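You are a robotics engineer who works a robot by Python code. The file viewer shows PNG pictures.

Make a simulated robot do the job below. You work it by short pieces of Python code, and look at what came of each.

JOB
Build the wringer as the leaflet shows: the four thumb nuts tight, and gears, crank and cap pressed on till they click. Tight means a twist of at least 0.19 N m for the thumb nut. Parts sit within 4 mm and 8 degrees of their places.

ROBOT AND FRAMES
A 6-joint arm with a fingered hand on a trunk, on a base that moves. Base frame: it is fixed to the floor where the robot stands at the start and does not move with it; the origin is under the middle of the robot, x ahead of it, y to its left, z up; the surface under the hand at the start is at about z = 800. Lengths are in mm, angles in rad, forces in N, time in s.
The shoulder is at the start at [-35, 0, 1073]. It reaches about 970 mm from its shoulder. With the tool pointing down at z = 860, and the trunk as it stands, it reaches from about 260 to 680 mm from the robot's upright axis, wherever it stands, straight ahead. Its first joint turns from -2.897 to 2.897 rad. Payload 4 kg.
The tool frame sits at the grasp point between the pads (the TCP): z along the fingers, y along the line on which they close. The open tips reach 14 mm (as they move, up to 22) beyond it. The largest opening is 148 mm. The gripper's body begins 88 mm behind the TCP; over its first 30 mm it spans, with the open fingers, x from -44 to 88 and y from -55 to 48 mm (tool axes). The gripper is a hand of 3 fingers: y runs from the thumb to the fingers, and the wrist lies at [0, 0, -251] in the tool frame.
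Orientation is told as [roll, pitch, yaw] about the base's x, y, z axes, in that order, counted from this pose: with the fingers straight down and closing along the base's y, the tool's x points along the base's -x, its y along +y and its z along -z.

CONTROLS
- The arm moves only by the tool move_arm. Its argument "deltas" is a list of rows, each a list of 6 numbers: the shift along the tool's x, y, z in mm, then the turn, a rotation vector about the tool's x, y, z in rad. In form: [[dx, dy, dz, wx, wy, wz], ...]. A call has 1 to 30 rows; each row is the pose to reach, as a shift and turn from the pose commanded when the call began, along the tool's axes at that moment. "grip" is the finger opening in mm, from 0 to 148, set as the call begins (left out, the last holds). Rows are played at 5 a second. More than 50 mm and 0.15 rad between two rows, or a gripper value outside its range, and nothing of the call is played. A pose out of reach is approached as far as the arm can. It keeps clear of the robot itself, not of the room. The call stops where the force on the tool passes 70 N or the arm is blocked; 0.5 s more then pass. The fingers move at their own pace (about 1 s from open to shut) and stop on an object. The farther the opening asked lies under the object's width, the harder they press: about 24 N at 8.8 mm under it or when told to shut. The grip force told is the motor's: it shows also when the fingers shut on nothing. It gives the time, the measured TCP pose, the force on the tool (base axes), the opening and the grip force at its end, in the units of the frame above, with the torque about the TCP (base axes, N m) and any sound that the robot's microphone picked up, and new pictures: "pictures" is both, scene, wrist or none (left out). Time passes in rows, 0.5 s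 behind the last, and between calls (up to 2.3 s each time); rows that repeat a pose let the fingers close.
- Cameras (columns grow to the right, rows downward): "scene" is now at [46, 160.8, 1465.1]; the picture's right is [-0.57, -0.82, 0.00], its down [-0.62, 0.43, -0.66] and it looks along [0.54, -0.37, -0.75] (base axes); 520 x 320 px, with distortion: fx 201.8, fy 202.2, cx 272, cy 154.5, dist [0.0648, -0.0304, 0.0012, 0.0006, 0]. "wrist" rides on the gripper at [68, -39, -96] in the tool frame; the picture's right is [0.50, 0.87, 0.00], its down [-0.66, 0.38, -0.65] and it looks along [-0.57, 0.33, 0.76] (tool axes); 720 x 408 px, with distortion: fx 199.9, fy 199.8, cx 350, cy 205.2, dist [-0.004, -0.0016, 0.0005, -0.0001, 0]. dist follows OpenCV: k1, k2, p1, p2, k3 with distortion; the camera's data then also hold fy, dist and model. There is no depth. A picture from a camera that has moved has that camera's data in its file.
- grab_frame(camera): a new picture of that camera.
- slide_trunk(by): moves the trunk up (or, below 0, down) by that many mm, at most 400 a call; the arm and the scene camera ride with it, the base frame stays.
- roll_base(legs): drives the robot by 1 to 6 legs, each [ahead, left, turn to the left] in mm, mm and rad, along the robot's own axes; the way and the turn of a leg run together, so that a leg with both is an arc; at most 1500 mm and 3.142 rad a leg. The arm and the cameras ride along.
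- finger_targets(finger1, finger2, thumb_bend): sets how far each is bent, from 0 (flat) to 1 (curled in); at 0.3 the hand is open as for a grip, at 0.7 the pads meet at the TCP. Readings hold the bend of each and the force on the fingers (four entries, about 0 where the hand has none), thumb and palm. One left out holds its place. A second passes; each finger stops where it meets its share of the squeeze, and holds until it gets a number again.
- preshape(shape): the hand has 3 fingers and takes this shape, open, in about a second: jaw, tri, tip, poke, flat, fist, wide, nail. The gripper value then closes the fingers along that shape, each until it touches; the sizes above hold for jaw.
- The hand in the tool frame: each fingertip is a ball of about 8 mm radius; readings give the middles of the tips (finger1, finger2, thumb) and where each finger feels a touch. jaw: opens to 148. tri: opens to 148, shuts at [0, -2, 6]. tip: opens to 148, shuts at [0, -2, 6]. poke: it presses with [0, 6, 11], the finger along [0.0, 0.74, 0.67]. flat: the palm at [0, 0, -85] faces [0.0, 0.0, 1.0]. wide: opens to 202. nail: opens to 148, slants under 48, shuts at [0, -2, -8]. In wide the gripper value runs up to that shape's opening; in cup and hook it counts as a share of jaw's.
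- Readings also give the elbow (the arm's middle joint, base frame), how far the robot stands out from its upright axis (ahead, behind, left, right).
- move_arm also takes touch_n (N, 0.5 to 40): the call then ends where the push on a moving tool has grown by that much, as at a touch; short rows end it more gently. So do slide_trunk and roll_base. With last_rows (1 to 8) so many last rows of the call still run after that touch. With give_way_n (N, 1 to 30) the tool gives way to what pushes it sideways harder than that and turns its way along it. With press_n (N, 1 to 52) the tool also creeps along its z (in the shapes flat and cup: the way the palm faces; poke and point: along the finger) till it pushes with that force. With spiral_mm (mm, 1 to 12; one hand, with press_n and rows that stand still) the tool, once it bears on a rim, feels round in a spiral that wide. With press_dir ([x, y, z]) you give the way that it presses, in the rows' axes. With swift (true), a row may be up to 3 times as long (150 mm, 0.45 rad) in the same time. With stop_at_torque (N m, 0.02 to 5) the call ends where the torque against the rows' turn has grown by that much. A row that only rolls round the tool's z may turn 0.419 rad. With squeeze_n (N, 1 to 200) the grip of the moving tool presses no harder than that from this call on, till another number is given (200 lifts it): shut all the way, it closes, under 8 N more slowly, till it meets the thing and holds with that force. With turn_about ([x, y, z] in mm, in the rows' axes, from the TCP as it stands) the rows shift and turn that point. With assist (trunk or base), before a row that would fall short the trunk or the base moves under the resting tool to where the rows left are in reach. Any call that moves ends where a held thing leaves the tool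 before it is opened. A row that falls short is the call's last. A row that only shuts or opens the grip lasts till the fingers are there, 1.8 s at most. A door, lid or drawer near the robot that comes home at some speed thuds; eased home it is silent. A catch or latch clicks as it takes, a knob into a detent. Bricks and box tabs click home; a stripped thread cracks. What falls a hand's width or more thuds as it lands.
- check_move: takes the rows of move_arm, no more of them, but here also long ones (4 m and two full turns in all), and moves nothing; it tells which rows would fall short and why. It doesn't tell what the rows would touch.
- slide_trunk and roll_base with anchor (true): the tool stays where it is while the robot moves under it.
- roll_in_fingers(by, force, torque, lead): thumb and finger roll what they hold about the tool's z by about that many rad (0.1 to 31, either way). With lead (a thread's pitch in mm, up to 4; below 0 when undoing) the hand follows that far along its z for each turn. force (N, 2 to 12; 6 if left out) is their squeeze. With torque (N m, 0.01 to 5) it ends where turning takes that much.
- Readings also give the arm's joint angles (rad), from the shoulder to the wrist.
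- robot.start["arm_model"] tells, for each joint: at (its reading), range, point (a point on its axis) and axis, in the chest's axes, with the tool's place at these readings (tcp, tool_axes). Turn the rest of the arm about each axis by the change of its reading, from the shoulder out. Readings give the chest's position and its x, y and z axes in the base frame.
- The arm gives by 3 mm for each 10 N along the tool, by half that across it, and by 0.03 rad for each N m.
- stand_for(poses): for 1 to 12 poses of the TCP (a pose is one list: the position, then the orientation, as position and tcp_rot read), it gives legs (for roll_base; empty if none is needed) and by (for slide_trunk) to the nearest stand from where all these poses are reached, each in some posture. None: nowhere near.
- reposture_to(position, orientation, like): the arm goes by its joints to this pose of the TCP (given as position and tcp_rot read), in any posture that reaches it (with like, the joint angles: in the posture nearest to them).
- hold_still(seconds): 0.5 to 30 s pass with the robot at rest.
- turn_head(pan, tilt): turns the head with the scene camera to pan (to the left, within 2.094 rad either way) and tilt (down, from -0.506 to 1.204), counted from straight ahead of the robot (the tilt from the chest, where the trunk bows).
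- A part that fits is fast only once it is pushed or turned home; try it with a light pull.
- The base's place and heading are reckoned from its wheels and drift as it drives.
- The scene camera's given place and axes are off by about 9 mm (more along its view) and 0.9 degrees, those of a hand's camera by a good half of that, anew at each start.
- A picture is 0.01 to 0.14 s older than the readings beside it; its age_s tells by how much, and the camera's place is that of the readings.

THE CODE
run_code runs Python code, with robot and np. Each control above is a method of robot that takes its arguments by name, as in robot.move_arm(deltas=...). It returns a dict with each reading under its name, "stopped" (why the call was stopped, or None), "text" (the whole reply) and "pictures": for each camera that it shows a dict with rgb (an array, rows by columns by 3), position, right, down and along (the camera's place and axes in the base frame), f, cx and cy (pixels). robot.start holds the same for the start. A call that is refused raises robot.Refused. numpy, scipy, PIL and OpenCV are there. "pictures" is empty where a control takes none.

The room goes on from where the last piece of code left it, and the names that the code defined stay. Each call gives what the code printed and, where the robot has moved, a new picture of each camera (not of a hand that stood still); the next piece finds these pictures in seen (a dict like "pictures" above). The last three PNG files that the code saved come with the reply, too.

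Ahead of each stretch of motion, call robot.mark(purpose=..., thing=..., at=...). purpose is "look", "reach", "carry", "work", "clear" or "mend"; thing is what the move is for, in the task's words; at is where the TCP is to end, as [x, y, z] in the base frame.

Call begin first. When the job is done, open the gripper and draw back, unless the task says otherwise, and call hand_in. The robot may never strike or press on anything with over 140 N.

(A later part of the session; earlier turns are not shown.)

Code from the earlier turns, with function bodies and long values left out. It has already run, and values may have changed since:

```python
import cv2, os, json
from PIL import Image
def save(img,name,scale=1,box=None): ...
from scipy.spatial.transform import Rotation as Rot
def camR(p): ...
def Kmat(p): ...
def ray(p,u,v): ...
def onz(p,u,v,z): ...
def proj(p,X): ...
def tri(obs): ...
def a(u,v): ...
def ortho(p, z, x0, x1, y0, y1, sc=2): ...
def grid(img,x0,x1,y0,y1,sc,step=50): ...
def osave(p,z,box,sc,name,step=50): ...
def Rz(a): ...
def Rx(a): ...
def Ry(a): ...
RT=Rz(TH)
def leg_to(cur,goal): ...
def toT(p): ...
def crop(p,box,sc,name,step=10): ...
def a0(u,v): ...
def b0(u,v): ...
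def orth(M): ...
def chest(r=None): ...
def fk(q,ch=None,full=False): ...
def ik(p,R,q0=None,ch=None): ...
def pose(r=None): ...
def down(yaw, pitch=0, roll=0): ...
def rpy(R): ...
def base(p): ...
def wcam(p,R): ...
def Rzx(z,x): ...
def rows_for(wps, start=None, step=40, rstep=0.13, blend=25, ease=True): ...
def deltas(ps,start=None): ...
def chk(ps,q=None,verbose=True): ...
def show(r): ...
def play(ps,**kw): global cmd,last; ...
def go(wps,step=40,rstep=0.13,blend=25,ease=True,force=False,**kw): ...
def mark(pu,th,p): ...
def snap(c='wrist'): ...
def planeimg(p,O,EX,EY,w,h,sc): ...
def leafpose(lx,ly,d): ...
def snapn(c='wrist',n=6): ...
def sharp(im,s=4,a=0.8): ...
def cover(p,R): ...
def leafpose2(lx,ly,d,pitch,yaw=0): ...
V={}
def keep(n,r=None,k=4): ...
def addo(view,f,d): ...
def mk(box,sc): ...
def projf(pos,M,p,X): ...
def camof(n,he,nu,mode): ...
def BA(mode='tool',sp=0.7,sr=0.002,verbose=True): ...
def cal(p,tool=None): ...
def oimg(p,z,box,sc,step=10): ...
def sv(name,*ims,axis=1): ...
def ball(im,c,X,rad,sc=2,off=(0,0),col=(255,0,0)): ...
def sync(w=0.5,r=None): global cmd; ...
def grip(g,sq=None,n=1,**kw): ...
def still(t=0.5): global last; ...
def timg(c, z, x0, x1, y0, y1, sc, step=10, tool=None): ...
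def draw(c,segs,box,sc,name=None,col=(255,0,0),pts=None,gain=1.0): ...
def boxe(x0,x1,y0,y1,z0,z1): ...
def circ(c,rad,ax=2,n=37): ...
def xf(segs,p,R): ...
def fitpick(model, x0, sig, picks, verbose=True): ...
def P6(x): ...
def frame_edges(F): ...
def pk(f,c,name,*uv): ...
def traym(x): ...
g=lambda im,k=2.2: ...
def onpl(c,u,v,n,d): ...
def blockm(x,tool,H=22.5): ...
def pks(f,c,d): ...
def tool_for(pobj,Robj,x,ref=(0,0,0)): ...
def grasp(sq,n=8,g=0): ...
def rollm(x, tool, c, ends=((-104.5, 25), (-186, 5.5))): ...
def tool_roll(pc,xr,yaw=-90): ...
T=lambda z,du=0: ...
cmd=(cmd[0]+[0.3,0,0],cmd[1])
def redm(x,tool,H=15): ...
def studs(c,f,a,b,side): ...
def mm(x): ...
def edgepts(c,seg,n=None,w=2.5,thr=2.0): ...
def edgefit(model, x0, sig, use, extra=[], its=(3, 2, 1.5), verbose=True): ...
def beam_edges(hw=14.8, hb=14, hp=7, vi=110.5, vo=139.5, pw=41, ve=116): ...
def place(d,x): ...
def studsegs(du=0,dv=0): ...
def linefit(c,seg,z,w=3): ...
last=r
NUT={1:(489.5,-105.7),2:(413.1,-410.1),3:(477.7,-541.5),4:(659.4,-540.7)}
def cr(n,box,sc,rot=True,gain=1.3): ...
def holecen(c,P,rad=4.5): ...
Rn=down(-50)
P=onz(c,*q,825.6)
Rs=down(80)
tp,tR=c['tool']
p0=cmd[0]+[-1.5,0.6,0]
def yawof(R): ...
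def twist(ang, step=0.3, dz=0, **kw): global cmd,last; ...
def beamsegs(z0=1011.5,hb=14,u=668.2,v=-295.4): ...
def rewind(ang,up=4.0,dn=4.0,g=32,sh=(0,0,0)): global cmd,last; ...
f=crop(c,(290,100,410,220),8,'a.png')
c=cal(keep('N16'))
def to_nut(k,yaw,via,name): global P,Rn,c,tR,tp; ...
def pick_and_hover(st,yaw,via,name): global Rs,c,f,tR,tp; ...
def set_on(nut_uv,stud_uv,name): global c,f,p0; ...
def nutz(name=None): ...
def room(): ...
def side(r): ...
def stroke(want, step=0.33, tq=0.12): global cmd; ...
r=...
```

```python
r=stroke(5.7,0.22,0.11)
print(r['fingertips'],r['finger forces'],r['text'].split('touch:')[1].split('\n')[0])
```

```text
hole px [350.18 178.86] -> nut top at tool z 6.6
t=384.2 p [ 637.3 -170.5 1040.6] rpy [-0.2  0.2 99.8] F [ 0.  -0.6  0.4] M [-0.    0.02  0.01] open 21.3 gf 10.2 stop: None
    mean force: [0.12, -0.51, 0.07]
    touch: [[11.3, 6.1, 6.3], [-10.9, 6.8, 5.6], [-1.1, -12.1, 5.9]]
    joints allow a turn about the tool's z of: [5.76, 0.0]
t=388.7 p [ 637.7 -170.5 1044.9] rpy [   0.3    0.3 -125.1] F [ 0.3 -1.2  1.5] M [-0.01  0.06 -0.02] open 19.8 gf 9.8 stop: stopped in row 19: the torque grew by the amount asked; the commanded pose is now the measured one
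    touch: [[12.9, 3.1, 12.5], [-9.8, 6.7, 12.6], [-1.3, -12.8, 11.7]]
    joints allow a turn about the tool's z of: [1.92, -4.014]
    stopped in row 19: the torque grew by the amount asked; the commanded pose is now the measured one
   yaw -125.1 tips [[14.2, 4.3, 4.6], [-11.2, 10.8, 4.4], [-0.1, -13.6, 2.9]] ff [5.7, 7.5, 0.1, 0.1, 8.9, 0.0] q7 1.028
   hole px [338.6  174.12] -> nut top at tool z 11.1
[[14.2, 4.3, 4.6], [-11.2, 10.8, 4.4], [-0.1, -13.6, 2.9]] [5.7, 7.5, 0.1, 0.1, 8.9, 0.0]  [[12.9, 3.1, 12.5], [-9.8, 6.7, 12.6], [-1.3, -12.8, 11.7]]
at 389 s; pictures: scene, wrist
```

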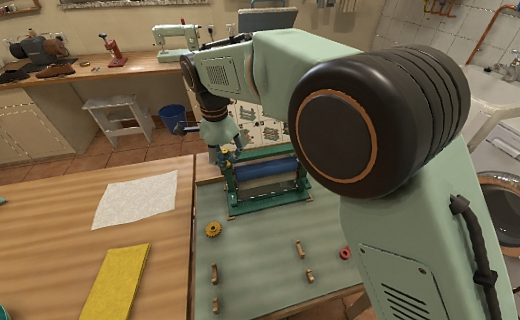

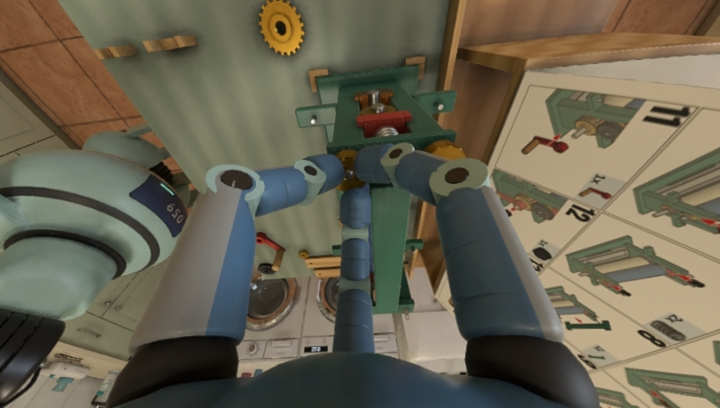

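```python
def tighten(yaw,drop,name,sh=(0,0)):
    global cmd
    pc,Rc=cmd;Rt=down(yaw);s_=np.r_[sh,0.]
    ps=rows_for([(pc+s_,Rt)],None,40,.14,ease=False) if Rot.from_matrix(Rc.T@Rt).magnitude()>.03 else [(pc+s_,Rt)]
    r=play([(pc,Rc)]+ps+[(pc+s_+[0,0,-drop*.6],Rt),(pc+s_+[0,0,-drop],Rt)],grip=32)
    print(r['fingertips'],r['finger forces']);nutz(name)
    r=grip(0,20,n=4)
    r=twist(0.9,0.05,stop_at_torque=0.27)
    m=[r['moment'][2]];r=still(0.5);m.append(r['moment'][2]);print('torque',m);nutz(name+'b')
    sv('a.png',*[cv2.resize(np.clip(V[n]['rgb'][130:220,300:400]*1.5,0,255).astype(np.uint8),None,fx=7,fy=7,interpolation=cv2.INTER_CUBIC) for n in (name,name+'b')])
    return r
r=tighten(-125,8.3,'N26')
```

```text
t=390.4 p [ 637.7 -170.6 1037.8] rpy [  -0.2    0.2 -125.1] F [-0.2 -0.4  0.2] M [ 0.02  0.   -0.01] open 31.6 gf 0.0 stop: None
    joints allow a turn about the tool's z of: [1.92, -4.014]
[[21.1, 11.3, 5.7], [-20.4, 11.5, 6.7], [0.0, -23.7, 6.0]] [0.1, 0.0, 0.1, 0.0, 0.0, 0.1]
   hole px [348.78 182.74] -> nut top at tool z 2.9
t=392.2 p [ 637.5 -170.3 1037.4] rpy [  -0.2    0.2 -125.1] F [-1.6  1.2 -0.8] M [ 0.03 -0.02  0.01] open 19.9 gf 13.8 stop: None
    mean force: [-0.47, 0.29, 0.14]
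    touch: [[10.9, 6.4, 5.7], [-10.7, 5.9, 4.8], [0.4, -13.1, 5.2]]
    joints allow a turn about the tool's z of: [1.92, -4.014]
   tips [[15.1, 9.6, 5.6], [-15.1, 8.8, 4.9], [0.0, -18.4, 6.3]] ff [12.8, 12.1, 0.0, 0.0, 13.6, 0.1] [0.65, 0.65, 0.64]
t=395.8 p [ 638.1 -169.3 1037.4] rpy [   0.     0.  -147.2] F [-0.2 -0.6 -1.5] M [ 0.01 -0.04  0.29] open 20.0 gf 20.6 stop: stopped in row 9: the torque grew by the amount asked; the commanded pose is now the measured one
    touch: [[10.7, 6.7, 5.6], [-10.9, 5.8, 4.8], [0.5, -13.0, 5.8]]
    joints allow a turn about the tool's z of: [1.571, -4.363]
    stopped in row 9: the torque grew by the amount asked; the commanded pose is now the measured one
   yaw -147.2 tips [[15.2, 7.7, 6.1], [-15.1, 8.8, 4.9], [0.0, -18.4, 6.3]] ff [19.2, 19.7, 0.1, 0.0, 20.5, 0.1] q7 1.412
t=396.3 p [ 638.1 -169.3 1037.3] rpy [   0.     0.  -147.2] F [-0.4 -1.2 -0.3] M [0.02 0.01 0.27] open 20.0 gf 20.0 stop: None
    mean force: [-0.45, 0.43, -0.33]
    touch: [[10.4, 5.8, 6.7], [-11.7, 5.6, 4.0], [1.1, -13.2, 5.6]]
   tips [[15.2, 7.7, 6.1], [-15.1, 8.8, 4.9], [0.0, -18.4, 6.3]] ff [19.3, 19.7, 0.1, 0.0, 20.6, 0.1] [0.65, 0.65, 0.64]
torque [0.29, 0.27]
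   hole px [349.3  183.46] -> nut top at tool z 2.2
at 396 s; pictures: scene, wrist, a.png
```

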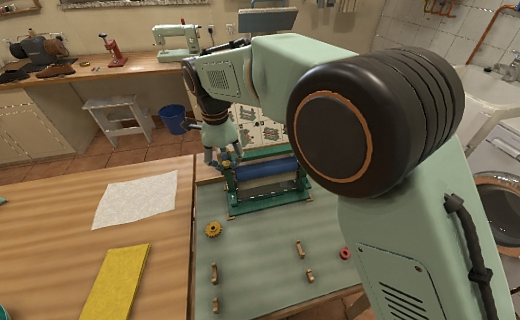

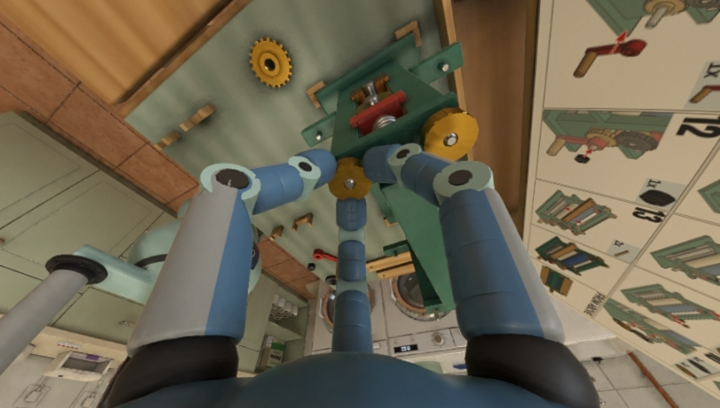

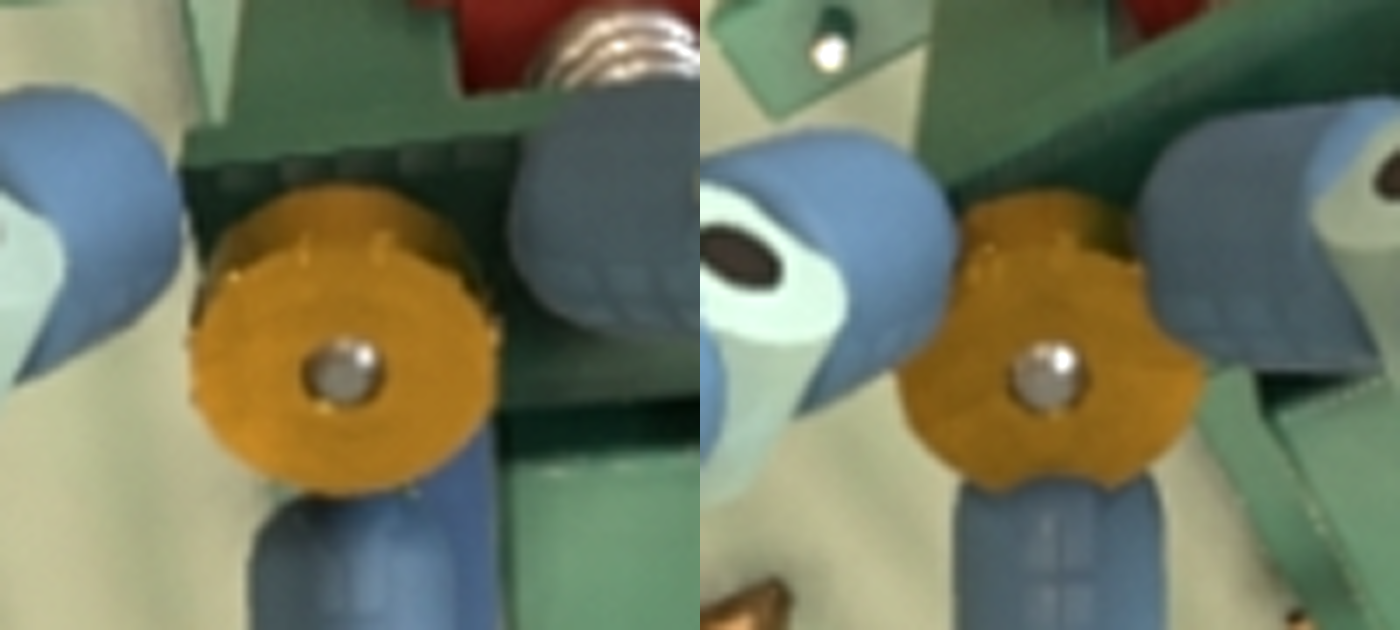

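```python
def to_nut(k,yaw,via,name,g=46,zh=862.):
    global c,P,tp,tR,Rn
    Rn=down(yaw);pn=np.r_[NUT[k],zh];pc,Rc=cmd
    mark('clear','thumb nut',pc+[0,0,40])
    r=play([(pc,Rc),(pc+[0,0,4],Rc),(pc+[0,0,20],Rc)],grip=g,squeeze_n=11)
    mark('reach','thumb nut',np.r_[NUT[k],830.])
    r=go([(pc+[0,0,50],Rc)]+via+[(pn+[0,0,80],Rn),(pn,Rn)],step=45,rstep=.145,blend=35)
    c=cal(keep(name))
    q=holecen(c,np.r_[NUT[k],825.6],5);P=onz(c,*q,825.6);tp,tR=c['tool'];print(P,P-tp)
    draw(c,[circ(P,13.25)],(250,60,450,260),4,'a.png',pts=[q])
to_nut(3,-50,[(np.array([540,-380,1075.]),down(-95))],'N30',g=42)
Image.fromarray(oimg(c,820.5,(420,540,-620,-490),6,10)).save('b.png')
```

```text
t=398.1 p [ 637.9 -169.2 1056.1] rpy [   0.1    0.2 -147.6] F [-0.1  0.   0.2] M [ 0.03 -0.01 -0.01] open 41.2 gf 0.1 stop: None
    joints allow a turn about the tool's z of: [1.571, -4.363]
rows 16 ik err 0.0 margins [2.45 1.52 0.46 2.74 0.64 1.59] qend [ 0.39  0.33  0.    2.11  0.12  0.55 -1.2 ]
t=401.7 p [ 475.3 -542.   861. ] rpy [ -0.1  -0.1 -50.4] F [-0.3  0.6  0.3] M [-0.01  0.    0.03] open 41.2 gf 0.1 stop: None
    joints allow a turn about the tool's z of: [4.189, -1.745]
N30 cam in tool [ 65.3 -39.9 -96.1] tips [[25.0, 15.1, 5.5], [-25.5, 14.3, 6.2], [0.1, -28.4, 6.6]] [0.59, 0.58, 0.59]
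[ 477.191 -541.493  825.6  ] [  1.873   0.457 -35.4  ]
at 402 s; pictures: scene, wrist, a.png, b.png
```

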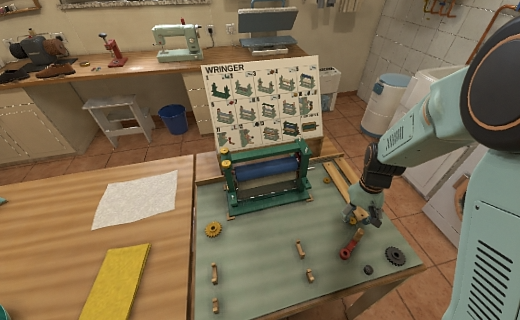

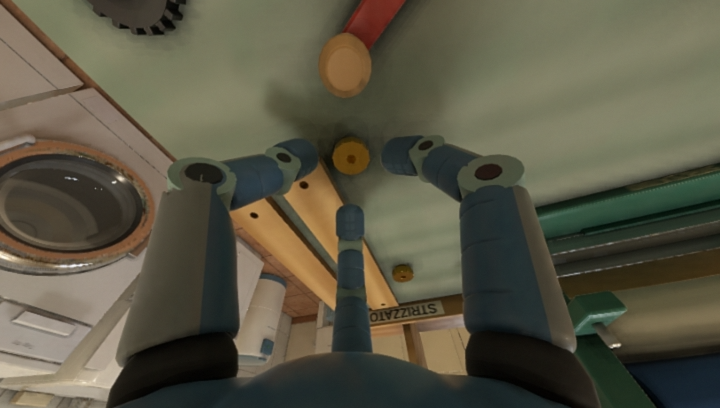

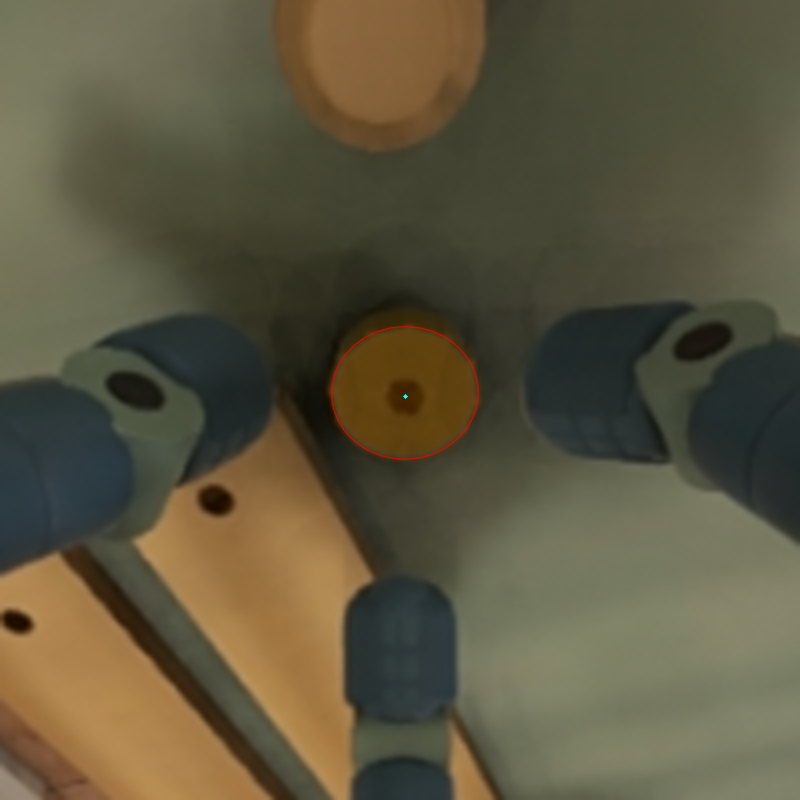

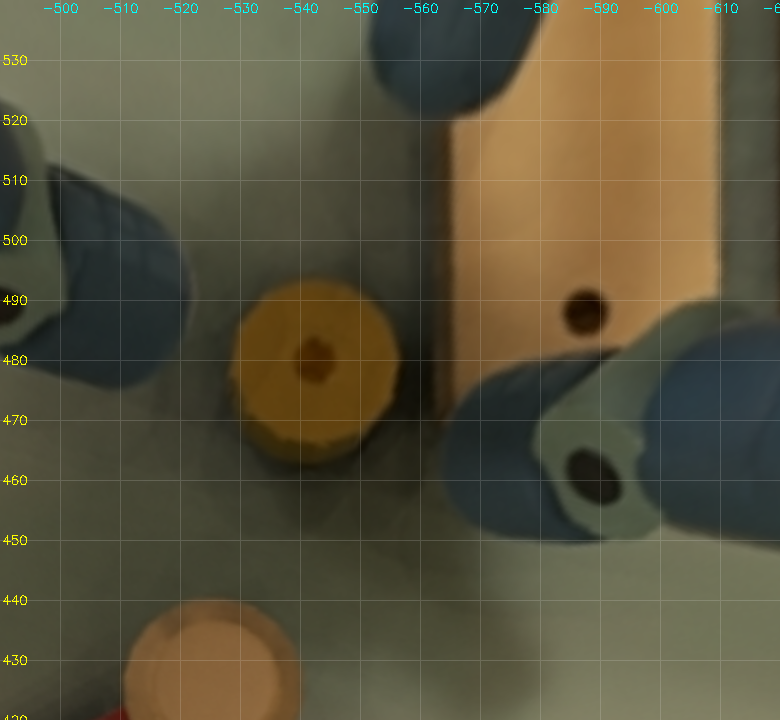

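```python
pick_and_hover('RB',71,[(np.array([570,-490,1085.]),down(25))],'N31')
```

```text
rows 2 ik err 0.0 margins [2.47 1.66 0.46 2.72 1.49 1.8 ] qend [ 0.39  0.4   0.    2.11  0.14  0.48 -1.21]
t=402.6 p [ 477.1 -540.9  830.3] rpy [ -0.2  -0.1 -50.5] F [0.2 0.3 0.3] M [-0.02  0.05  0.01] open 41.2 gf 0.0 stop: None
    joints allow a turn about the tool's z of: [4.189, -1.745]
t=404.3 p [ 477.1 -541.   830.4] rpy [ -0.2  -0.1 -50.5] F [ 0.5 -0.1 -0.7] M [-0.    0.03  0.03] open 20.7 gf 8.0 stop: None
    mean force: [0.1, -0.06, 0.04]
    touch: [[11.5, 7.2, 5.6], [-10.5, 5.9, 6.2], [0.1, -11.4, 6.0]]
    joints allow a turn about the tool's z of: [4.189, -1.745]
   tips [[16.0, 9.0, 5.2], [-14.8, 8.3, 5.7], [0.1, -17.7, 5.8]] ff [7.2, 7.7, 0.1, 0.0, 7.4, 0.0] [0.65, 0.65, 0.65]
t=404.9 p [ 477.1 -541.   830.4] rpy [ -0.2  -0.1 -50.5] F [ 0.5 -0.3  0.3] M [-0.01  0.    0.02] open 20.7 gf 7.3 stop: None
    mean force: [-0.2, -0.16, -0.3]
    touch: [[11.6, 6.4, 6.3], [-10.7, 6.5, 5.9], [0.2, -12.1, 5.4]]
   tips [[16.0, 9.0, 5.2], [-14.8, 8.3, 5.7], [0.1, -17.7, 5.8]] ff [7.2, 7.7, 0.1, 0.0, 7.3, 0.0] [0.65, 0.65, 0.65]
t=405.5 p [ 477.1 -541.   830.4] rpy [ -0.2  -0.1 -50.5] F [-0.3  0.4  0.1] M [ 0.03 -0.01 -0.04] open 20.7 gf 7.3 stop: None
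    mean force: [0.53, 0.23, -0.08]
    touch: [[10.9, 6.6, 6.2], [-11.1, 5.3, 6.0], [-0.1, -11.9, 5.2]]
   tips [[16.0, 9.0, 5.2], [-14.8, 8.3, 5.7], [0.1, -17.7, 5.8]] ff [7.2, 7.7, 0.0, 0.0, 7.4, 0.0] [0.65, 0.65, 0.65]
t=406.1 p [ 477.1 -541.   830.4] rpy [ -0.2  -0.1 -50.5] F [0.4 0.2 0.1] M [ 0.03  0.03 -0.02] open 20.7 gf 7.5 stop: None
    mean force: [-0.05, 0.04, -0.14]
    touch: [[11.5, 7.2, 5.9], [-11.3, 5.7, 6.2], [0.5, -12.3, 5.7]]
   tips [[16.0, 9.0, 5.2], [-14.8, 8.3, 5.7], [0.1, -17.7, 5.8]] ff [7.2, 7.8, 0.0, 0.0, 7.3, 0.1] [0.65, 0.65, 0.65]
t=406.7 p [ 477.1 -541.   830.4] rpy [ -0.2  -0.1 -50.5] F [-0.1 -0.8  0.5] M [ 0.01 -0.01 -0.05] open 20.7 gf 7.3 stop: None
    mean force: [-0.09, -0.11, -0.12]
    touch: [[10.8, 6.7, 6.4], [-10.2, 6.2, 5.3], [-0.5, -12.0, 6.4]]
   tips [[16.0, 9.0, 5.2], [-14.8, 8.3, 5.7], [0.1, -17.7, 5.8]] ff [7.1, 7.7, 0.1, 0.0, 7.4, 0.0] [0.65, 0.65, 0.65]
t=407.3 p [ 477.1 -541.   830.4] rpy [ -0.2  -0.1 -50.5] F [-0.1  0.2  0.2] M [0.   0.01 0.  ] open 20.7 gf 7.6 stop: None
    mean force: [-0.03, -0.26, 0.04]
    touch: [[11.1, 7.1, 5.5], [-10.6, 5.8, 6.0], [0.3, -11.8, 5.8]]
   tips [[16.0, 9.0, 5.2], [-14.8, 8.3, 5.7], [0.1, -17.7, 5.8]] ff [7.2, 7.7, 0.1, 0.0, 7.3, 0.1] [0.65, 0.65, 0.65]
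rows 17 ik err 0.0 margins [2.47 1.56 0.46 2.74 0.57 0.12] qend [ 0.06  0.5   0.    1.04  0.01  1.44 -2.88]
t=411.3 p [ 693.4 -422.1 1083.8] rpy [-0.3 -0.1 70.6] F [-0.4 -0.1  0.1] M [-0.01 -0.02  0.02] open 20.7 gf 7.7 stop: None
    touch: [[12.2, 6.9, 5.6], [-11.1, 6.4, 5.9], [0.5, -12.8, 5.5]]
    joints allow a turn about the tool's z of: [5.76, 0.0]
N31 cam in tool [ 68.9 -40.1 -93.3] tips [[17.0, 8.7, 6.0], [-14.8, 8.3, 5.7], [-0.3, -16.7, 5.7]] [0.64, 0.65, 0.64]
at 411 s; pictures: scene, wrist, a.png
```

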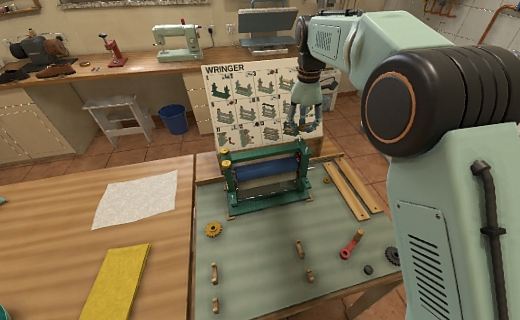

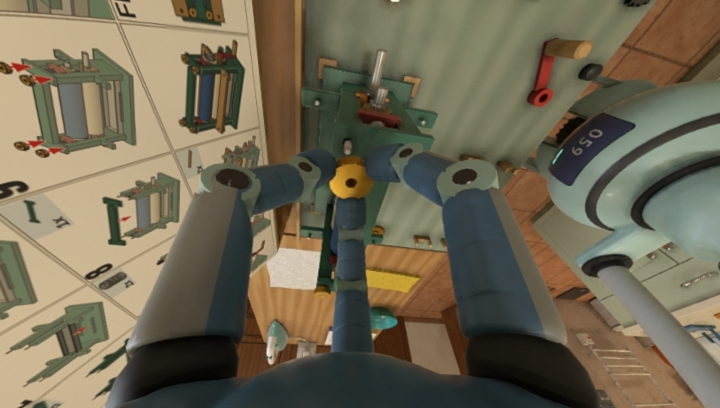

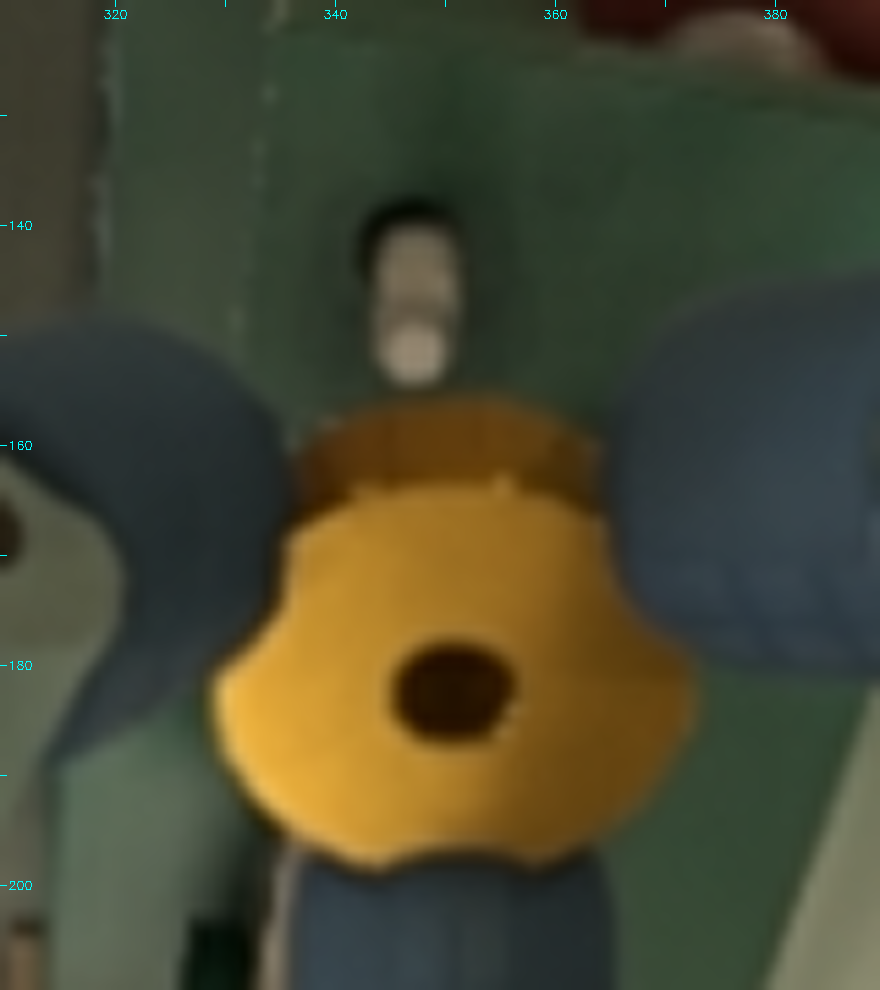

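```python
def grasp(sq,n=8,g=0,frac=0.6):
    r=grip(g,sq,n)
    for i in range(4):
        if r['grip_force']>=frac*min(sq,24): break
        r=still(0.6)
    return r
r=set_on((453,692),(414,352),'N32')
```

```text
nut in tool [0.41 0.7  3.3 ] stud [ 694.77 -419.84 1036.  ] d [  2.14   2.39 -44.5 ]
rows 2 ik err 0.0 margins [2.8  1.55 1.03 2.85 0.6  0.13] qend [ 0.06  0.51  0.    1.09  0.01  1.37 -2.87]
t=412.1 p [ 695.9 -419.3 1057.8] rpy [-0.3 -0.1 70.6] F [-0.5 -0.6 -0.3] M [ 0.02  0.   -0.01] open 20.7 gf 8.2 stop: None
    touch: [[11.0, 6.9, 6.6], [-10.7, 5.7, 6.3], [0.2, -11.8, 5.8]]
    joints allow a turn about the tool's z of: [5.76, 0.0]
rows 9 ik err 0.0 margins [2.81 1.54 1.06 2.85 0.64 0.13] qend [ 0.06  0.52  0.    1.14  0.01  1.32 -2.87]
t=414.3 p [ 696.6 -418.7 1041.6] rpy [-0.3 -0.1 70.5] F [-1.3 -0.2  1.5] M [0.04 0.01 0.01] open 20.8 gf 10.2 stop: stopped in row 9: the force on the tool changed by as much as was asked; the commanded pose now lies on the row's line, as far along as the tool got
    touch: [[11.1, 7.5, 5.3], [-11.3, 5.3, 5.9], [-0.2, -12.3, 5.1]]
    joints allow a turn about the tool's z of: [5.76, 0.0]
    stopped in row 9: the force on the tool changed by as much as was asked; the commanded pose now lies on the row's line, as far along as the tool got
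[[16.7, 10.3, 4.6], [-14.8, 8.3, 5.7], [-0.3, -16.7, 5.7]] [9.4, 10.3, 0.0, 0.1, 9.7, 0.1]
N32 cam in tool [ 70.  -39.  -95.1] tips [[16.7, 10.3, 4.6], [-14.8, 8.3, 5.7], [-0.3, -16.7, 5.7]] [0.64, 0.65, 0.64]
at 414 s; pictures: scene, wrist, a.png
```

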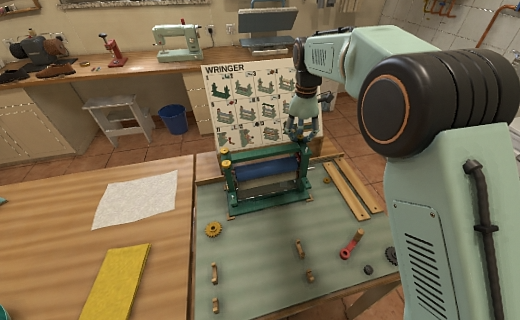

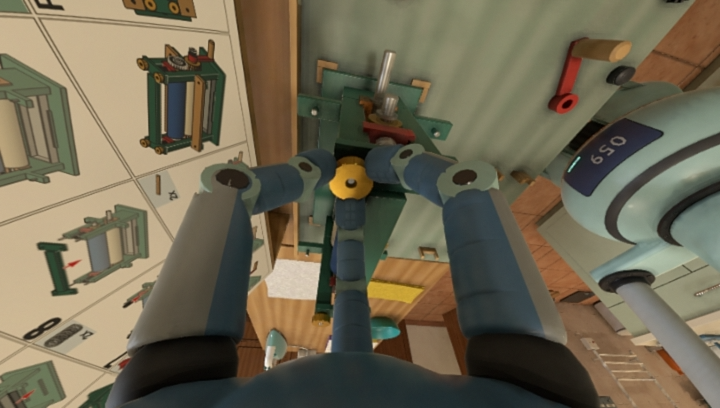

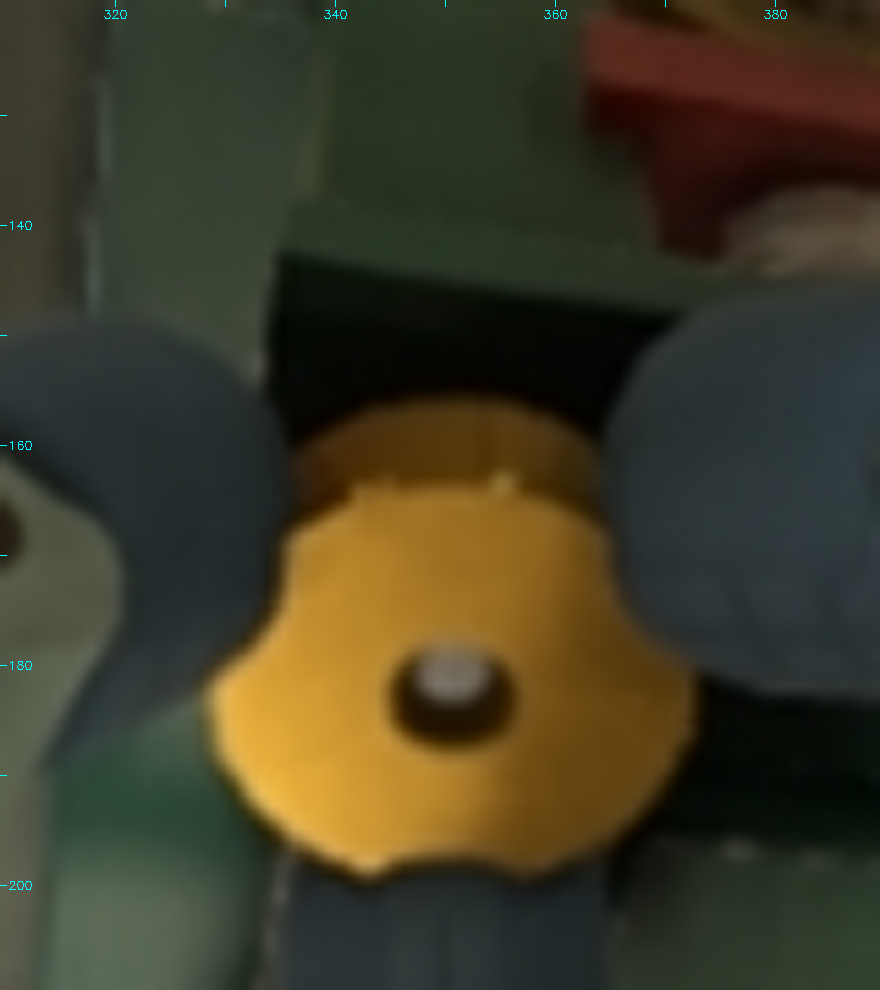

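```python
def stroke(want,step=0.33,tq=0.12,ang=None):
    global cmd,TOT
    z,q=nutz();dz=float(np.clip(want-z,-1.5,1.5))
    if abs(dz)<0.4: dz=0
    r=play([(cmd[0]+[0,0,dz],cmd[1])]*3,grip=0,squeeze_n=10);q0=r['joint angles'][6]
    r=twist(ang or room(),step,stop_at_torque=tq);TOT+=r['joint angles'][6]-q0;nutz('Nx');print('   total %.2f'%TOT);return r
def rundown():
    global TOT
    mark('work','thumb nut',cmd[0]-[0,0,5]);q0=last['joint angles'][6]
    r=twist(room(),0.33,press_n=2,stop_at_torque=0.14);TOT=r['joint angles'][6]-q0;nutz('Nx')
    for want in (3.6,4.4,5.2):
        if r['stopped']: return r
        r=rewind(last['joint angles'][6]+2.9,4,3.6 if want<4 else 4,sh=side(r))
        r=stroke(want)
    return r
r=rundown()
f=crop(V['Nx'],(310,120,390,210),9,'a.png')
```

```text
t=417.2 p [ 695.9 -418.9 1041.4] rpy [  -0.3   -0.2 -127.7] F [0.3 3.6 1.1] M [ 0.07 -0.02 -0.09] open 20.8 gf 10.7 stop: stopped in row 13: the torque grew by the amount asked; the commanded pose is now the measured one
    touch: [[10.1, 7.9, 6.0], [-11.9, 4.9, 5.7], [1.1, -14.5, 7.6]]
    joints allow a turn about the tool's z of: [2.269, -3.491]
    stopped in row 13: the torque grew by the amount asked; the commanded pose is now the measured one
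   yaw -127.7 tips [[14.5, 11.1, 5.3], [-15.2, 7.7, 6.3], [0.6, -16.1, 5.6]] ff [9.1, 11.3, 0.0, 0.1, 33.1, 0.1] q7 0.59
   hole px [350.51 182.6 ] -> nut top at tool z 3.0
at 417 s; pictures: scene, wrist, a.png
```

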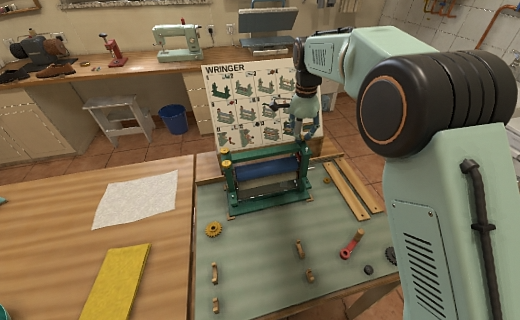

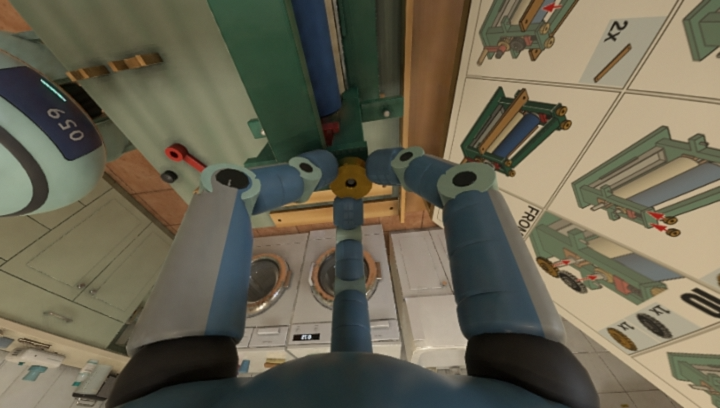

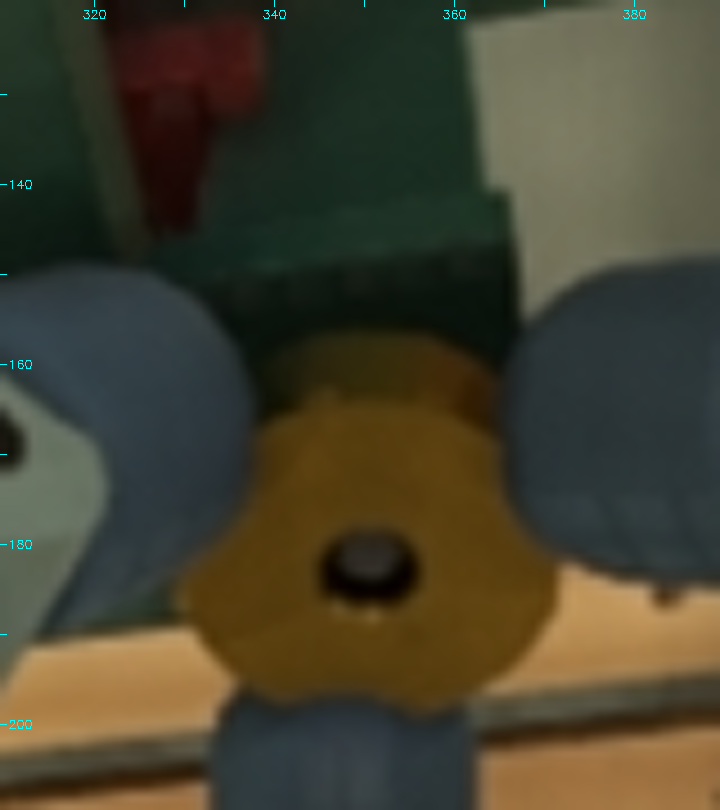

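```python
print(TOT)
r=rewind(last['joint angles'][6]+2.9,5,3.6,sh=(0,0.3,0))
r=stroke(4.5)
if not r['stopped']:
    r=rewind(last['joint angles'][6]+2.9,3.5,3.5,sh=side(r));r=stroke(5.3)
f=crop(V['Nx'],(310,120,390,210),9,'a.png')
```

```text
3.459
t=420.6 p [ 695.8 -420.5 1041.7] rpy [ 0.3  0.3 72.2] F [ 0.7 -0.  -0.2] M [-0.01  0.01  0.  ] open 33.3 gf 0.0 stop: None
    joints allow a turn about the tool's z of: [5.76, 0.0]
   yaw 72.2 tips [[20.8, 11.8, 5.9], [-21.4, 12.0, 6.2], [0.4, -23.9, 5.5]] q7 -2.897
   hole px [348.82 182.88] -> nut top at tool z 2.8
t=421.7 p [ 694.7 -420.5 1042. ] rpy [ 0.1  0.3 72.2] F [ 0.8  0.7 -0.5] M [-0.01  0.    0.02] open 21.6 gf 7.3 stop: None
    mean force: [0.03, 0.45, 0.13]
    touch: [[9.9, 7.1, 6.0], [-12.2, 6.2, 5.6], [-0.1, -13.3, 5.5]]
    joints allow a turn about the tool's z of: [5.76, 0.0]
t=426.2 p [ 694.9 -420.  1041.8] rpy [ 0.3 -0.1 98.6] F [-1.   2.4 -0.6] M [ 0.03 -0.02  0.04] open 21.7 gf 6.5 stop: None
    touch: [[9.8, 7.3, 6.0], [-11.8, 4.7, 6.2], [-0.2, -12.5, 5.8]]
    joints allow a turn about the tool's z of: [0.0, -5.934]
   yaw 98.6 tips [[15.2, 8.8, 4.3], [-16.5, 8.9, 6.3], [0.0, -18.5, 5.9]] ff [5.6, 7.4, 0.0, 0.0, 6.8, 0.0] q7 2.923
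   hole px [348.91 180.1 ] -> nut top at tool z 5.4
   total 9.28
t=431.2 p [ 695.4 -419.9 1045. ] rpy [ 0.2  0.3 72.1] F [0.5 0.6 0.1] M [-0.   -0.01  0.02] open 33.0 gf 0.0 stop: None
    joints allow a turn about the tool's z of: [5.76, 0.0]
   yaw 72.1 tips [[20.5, 12.1, 5.4], [-20.3, 12.1, 5.9], [0.1, -24.6, 4.9]] q7 -2.892
   hole px [349.01 179.57] -> nut top at tool z 5.9
t=432.6 p [ 695.8 -419.6 1043.6] rpy [ 0.2  0.3 72.1] F [-1.3 -0.8  0.4] M [ 0.    0.01 -0.02] open 22.0 gf 9.3 stop: None
    mean force: [-0.05, -0.64, 0.39]
    touch: [[9.6, 5.7, 6.2], [-11.9, 5.9, 5.5], [0.2, -12.1, 5.0]]
    joints allow a turn about the tool's z of: [5.76, 0.0]
t=436.6 p [ 696.  -420.1 1045.5] rpy [ 0.   0.1 98.2] F [-1.8 -1.8  5.7] M [-0.02 -0.02  0.03] open 19.5 gf 9.7 stop: None
    touch: [[10.3, 6.5, 12.4], [-12.4, 5.0, 11.5], [0.5, -12.1, 10.6]]
    joints allow a turn about the tool's z of: [0.0, -5.934]
   yaw 98.2 tips [[12.5, 6.6, 4.6], [-13.4, 7.5, 3.6], [-0.1, -12.4, 3.2]] ff [8.0, 6.9, 0.1, 0.0, 9.0, 0.0] q7 2.93
   hole px [339.56 174.73] -> nut top at tool z 10.5
   total 15.10
at 437 s; pictures: scene, wrist, a.png
```

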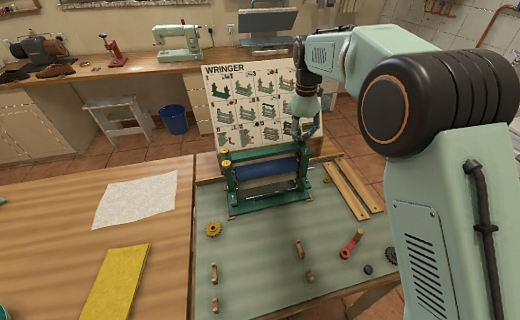

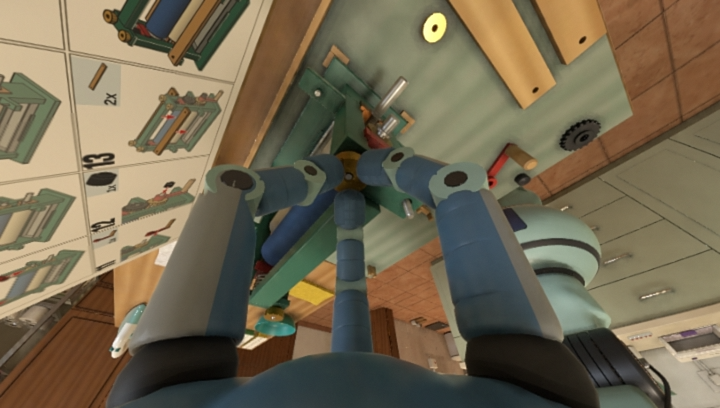

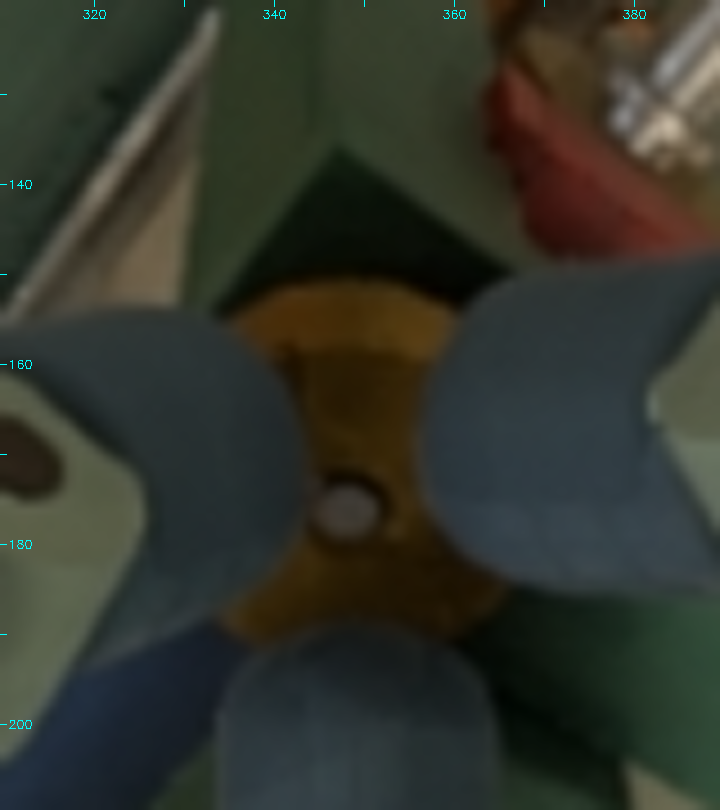

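```python
r=rewind(last['joint angles'][6]+2.9,3.5,3.5,sh=(-0.5,-0.3,0));r=stroke(5.7)
if not r['stopped']:
    r=rewind(last['joint angles'][6]+2.9,3.5,3.5,sh=side(r));r=stroke(6.5,step=0.28,tq=0.11,ang=min(room(),26.4-TOT))
f=crop(V['Nx'],(310,120,390,210),9,'a.png')
```

```text
t=441.6 p [ 695.  -421.1 1043. ] rpy [ 0.2  0.2 72.6] F [0.1 0.2 0.2] M [-0.02 -0.04  0.  ] open 31.9 gf 0.0 stop: None
    joints allow a turn about the tool's z of: [5.76, 0.0]
   yaw 72.6 tips [[21.7, 12.4, 5.7], [-20.7, 12.4, 5.9], [0.3, -24.3, 5.9]] q7 -2.906
   hole px [346.5  179.53] -> nut top at tool z 6.0
t=442.9 p [ 696.  -421.6 1043.4] rpy [ 0.2  0.1 72.4] F [ 1.7  0.6 -0.4] M [ 0.01 -0.    0.02] open 20.9 gf 6.5 stop: None
    mean force: [0.59, -0.2, 0.36]
    touch: [[10.0, 6.5, 7.2], [-11.3, 6.9, 6.0], [0.1, -13.7, 5.8]]
    joints allow a turn about the tool's z of: [5.76, 0.0]
t=447.0 p [ 694.5 -418.7 1047.2] rpy [ 0.1  0.2 98.1] F [1.9 1.5 6. ] M [ 0.01 -0.09  0.05] open 20.2 gf 10.2 stop: None
    touch: [[10.6, 6.3, 11.8], [-11.1, 4.1, 12.4], [1.2, -12.6, 11.3]]
    joints allow a turn about the tool's z of: [0.0, -5.934]
   yaw 98.1 tips [[11.7, 6.8, 3.8], [-12.3, 6.1, 3.7], [0.8, -13.4, 3.5]] ff [7.5, 7.4, 0.0, 0.0, 10.4, 0.0] q7 2.936
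   hole px [348.09 192.19] -> nut top at tool z -6.1
   total 20.94
t=451.7 p [ 695.8 -420.9 1044.2] rpy [ 0.4  0.1 73. ] F [ 0.3 -0.5  0. ] M [ 0.    0.04 -0.01] open 32.4 gf 0.1 stop: None
    joints allow a turn about the tool's z of: [5.76, 0.0]
   yaw 73.0 tips [[21.0, 11.0, 5.8], [-21.0, 11.3, 6.5], [0.1, -24.0, 5.6]] q7 -2.911
   hole px [348.94 177.7 ] -> nut top at tool z 7.7
t=452.8 p [ 696.  -419.7 1043.1] rpy [ 0.3  0.1 72.8] F [ 1.3 -1.5  0.7] M [-0.03 -0.01  0.01] open 22.4 gf 10.2 stop: None
    mean force: [0.35, -0.38, 0.52]
    touch: [[11.5, 5.5, 7.4], [-11.7, 7.3, 6.0], [0.0, -12.6, 6.4]]
    joints allow a turn about the tool's z of: [5.76, 0.0]
t=457.6 p [ 695.6 -419.4 1045.4] rpy [  0.5   0.2 120.9] F [-2.7  0.5  0. ] M [-0.03  0.04  0.11] open 19.5 gf 10.4 stop: stopped in row 20: the torque grew by the amount asked; the commanded pose is now the measured one
    touch: [[10.2, 7.6, 11.1], [-12.8, 5.5, 11.5], [1.8, -13.0, 11.6]]
    joints allow a turn about the tool's z of: [0.349, -5.411]
    stopped in row 20: the torque grew by the amount asked; the commanded pose is now the measured one
   yaw 120.9 tips [[12.6, 5.5, 3.5], [-12.5, 9.0, 3.8], [-0.6, -12.1, 4.3]] ff [8.6, 6.1, 0.1, 0.1, 6.2, 0.0] q7 2.539
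   hole px [339.04 175.03] -> nut top at tool z 10.3
   total 26.38
at 458 s; pictures: scene, wrist, a.png
```

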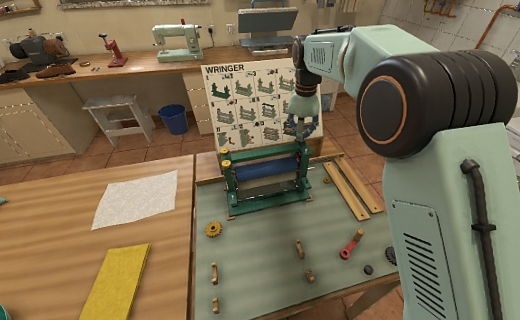

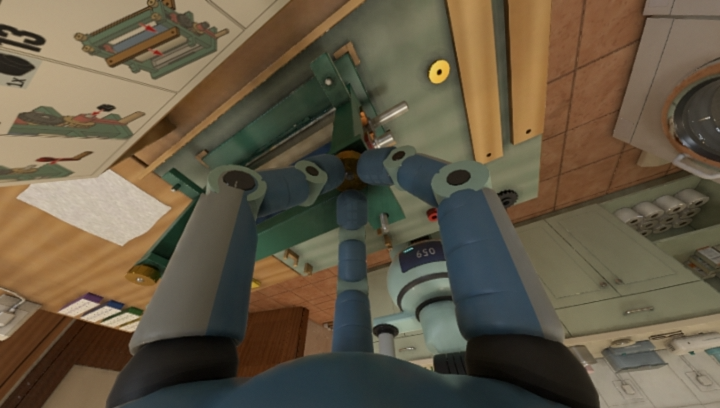

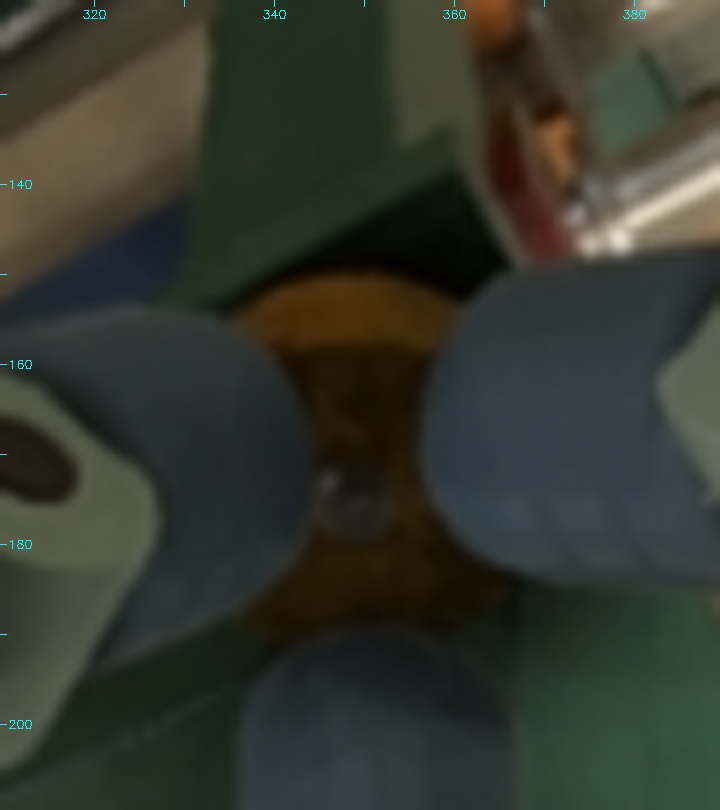

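```python
r=tighten(-185,8.0,'N36',sh=(-0.5,-0.4))
```

```text
t=460.6 p [ 695.4 -421.6 1036.2] rpy [  0.1   0.  174.9] F [-0.8  0.1  0.5] M [ 0.02 -0.02  0.01] open 32.7 gf 0.1 stop: None
    joints allow a turn about the tool's z of: [1.396, -4.538]
[[20.8, 11.7, 5.7], [-20.7, 11.6, 5.7], [0.1, -23.4, 6.0]] [0.1, 0.0, 0.0, 0.0, 0.0, 0.0]
   hole px [348.69 183.52] -> nut top at tool z 2.2
t=462.4 p [ 694.8 -420.  1036.1] rpy [  0.   0. 175.] F [-1.4 -0.6  0.8] M [-0.01  0.02  0.04] open 22.7 gf 20.2 stop: None
    mean force: [-0.77, -0.09, 0.06]
    touch: [[10.8, 5.0, 5.6], [-11.7, 6.2, 4.8], [0.8, -14.5, 5.3]]
    joints allow a turn about the tool's z of: [1.396, -4.538]
   tips [[14.5, 9.2, 5.5], [-14.1, 9.2, 4.1], [-0.2, -17.9, 4.8]] ff [16.7, 16.7, 0.0, 0.1, 19.4, 0.0] [0.65, 0.66, 0.64]
t=468.7 p [ 694.2 -416.6 1035.8] rpy [  0.1  -0.1 123.7] F [-2.4  7.2  0.8] M [ 0.01 -0.06  0.08] open 18.1 gf 20.3 stop: None
    touch: [[3.6, 13.6, 2.6], [-8.9, -2.9, 6.4], [0.4, -10.8, 3.3]]
    joints allow a turn about the tool's z of: [0.524, -5.411]
   yaw 123.7 tips [[3.8, 15.8, 3.5], [-12.3, -4.9, 1.7], [0.0, -13.1, 2.9]] ff [21.4, 16.7, 0.0, 0.0, 17.4, 0.0] q7 2.491
t=469.2 p [ 694.1 -416.5 1035.8] rpy [  0.1  -0.1 123.5] F [-2.4  7.4  0. ] M [ 0.01 -0.02  0.03] open 18.0 gf 20.4 stop: None
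    mean force: [-4.75, 6.35, -0.33]
    touch: [[4.6, 13.7, 3.1], [-8.5, -1.9, 7.1], [0.0, -11.4, 2.8]]
   tips [[4.4, 15.7, 2.6], [-12.3, -4.9, 1.7], [0.0, -13.1, 2.9]] ff [22.4, 17.7, 0.0, 0.0, 17.3, 0.1] [0.69, 0.71, 0.65]
torque [0.08, 0.03]
   hole px [353.09 181.77] -> nut top at tool z 3.8
at 469 s; pictures: scene, wrist, a.png
```

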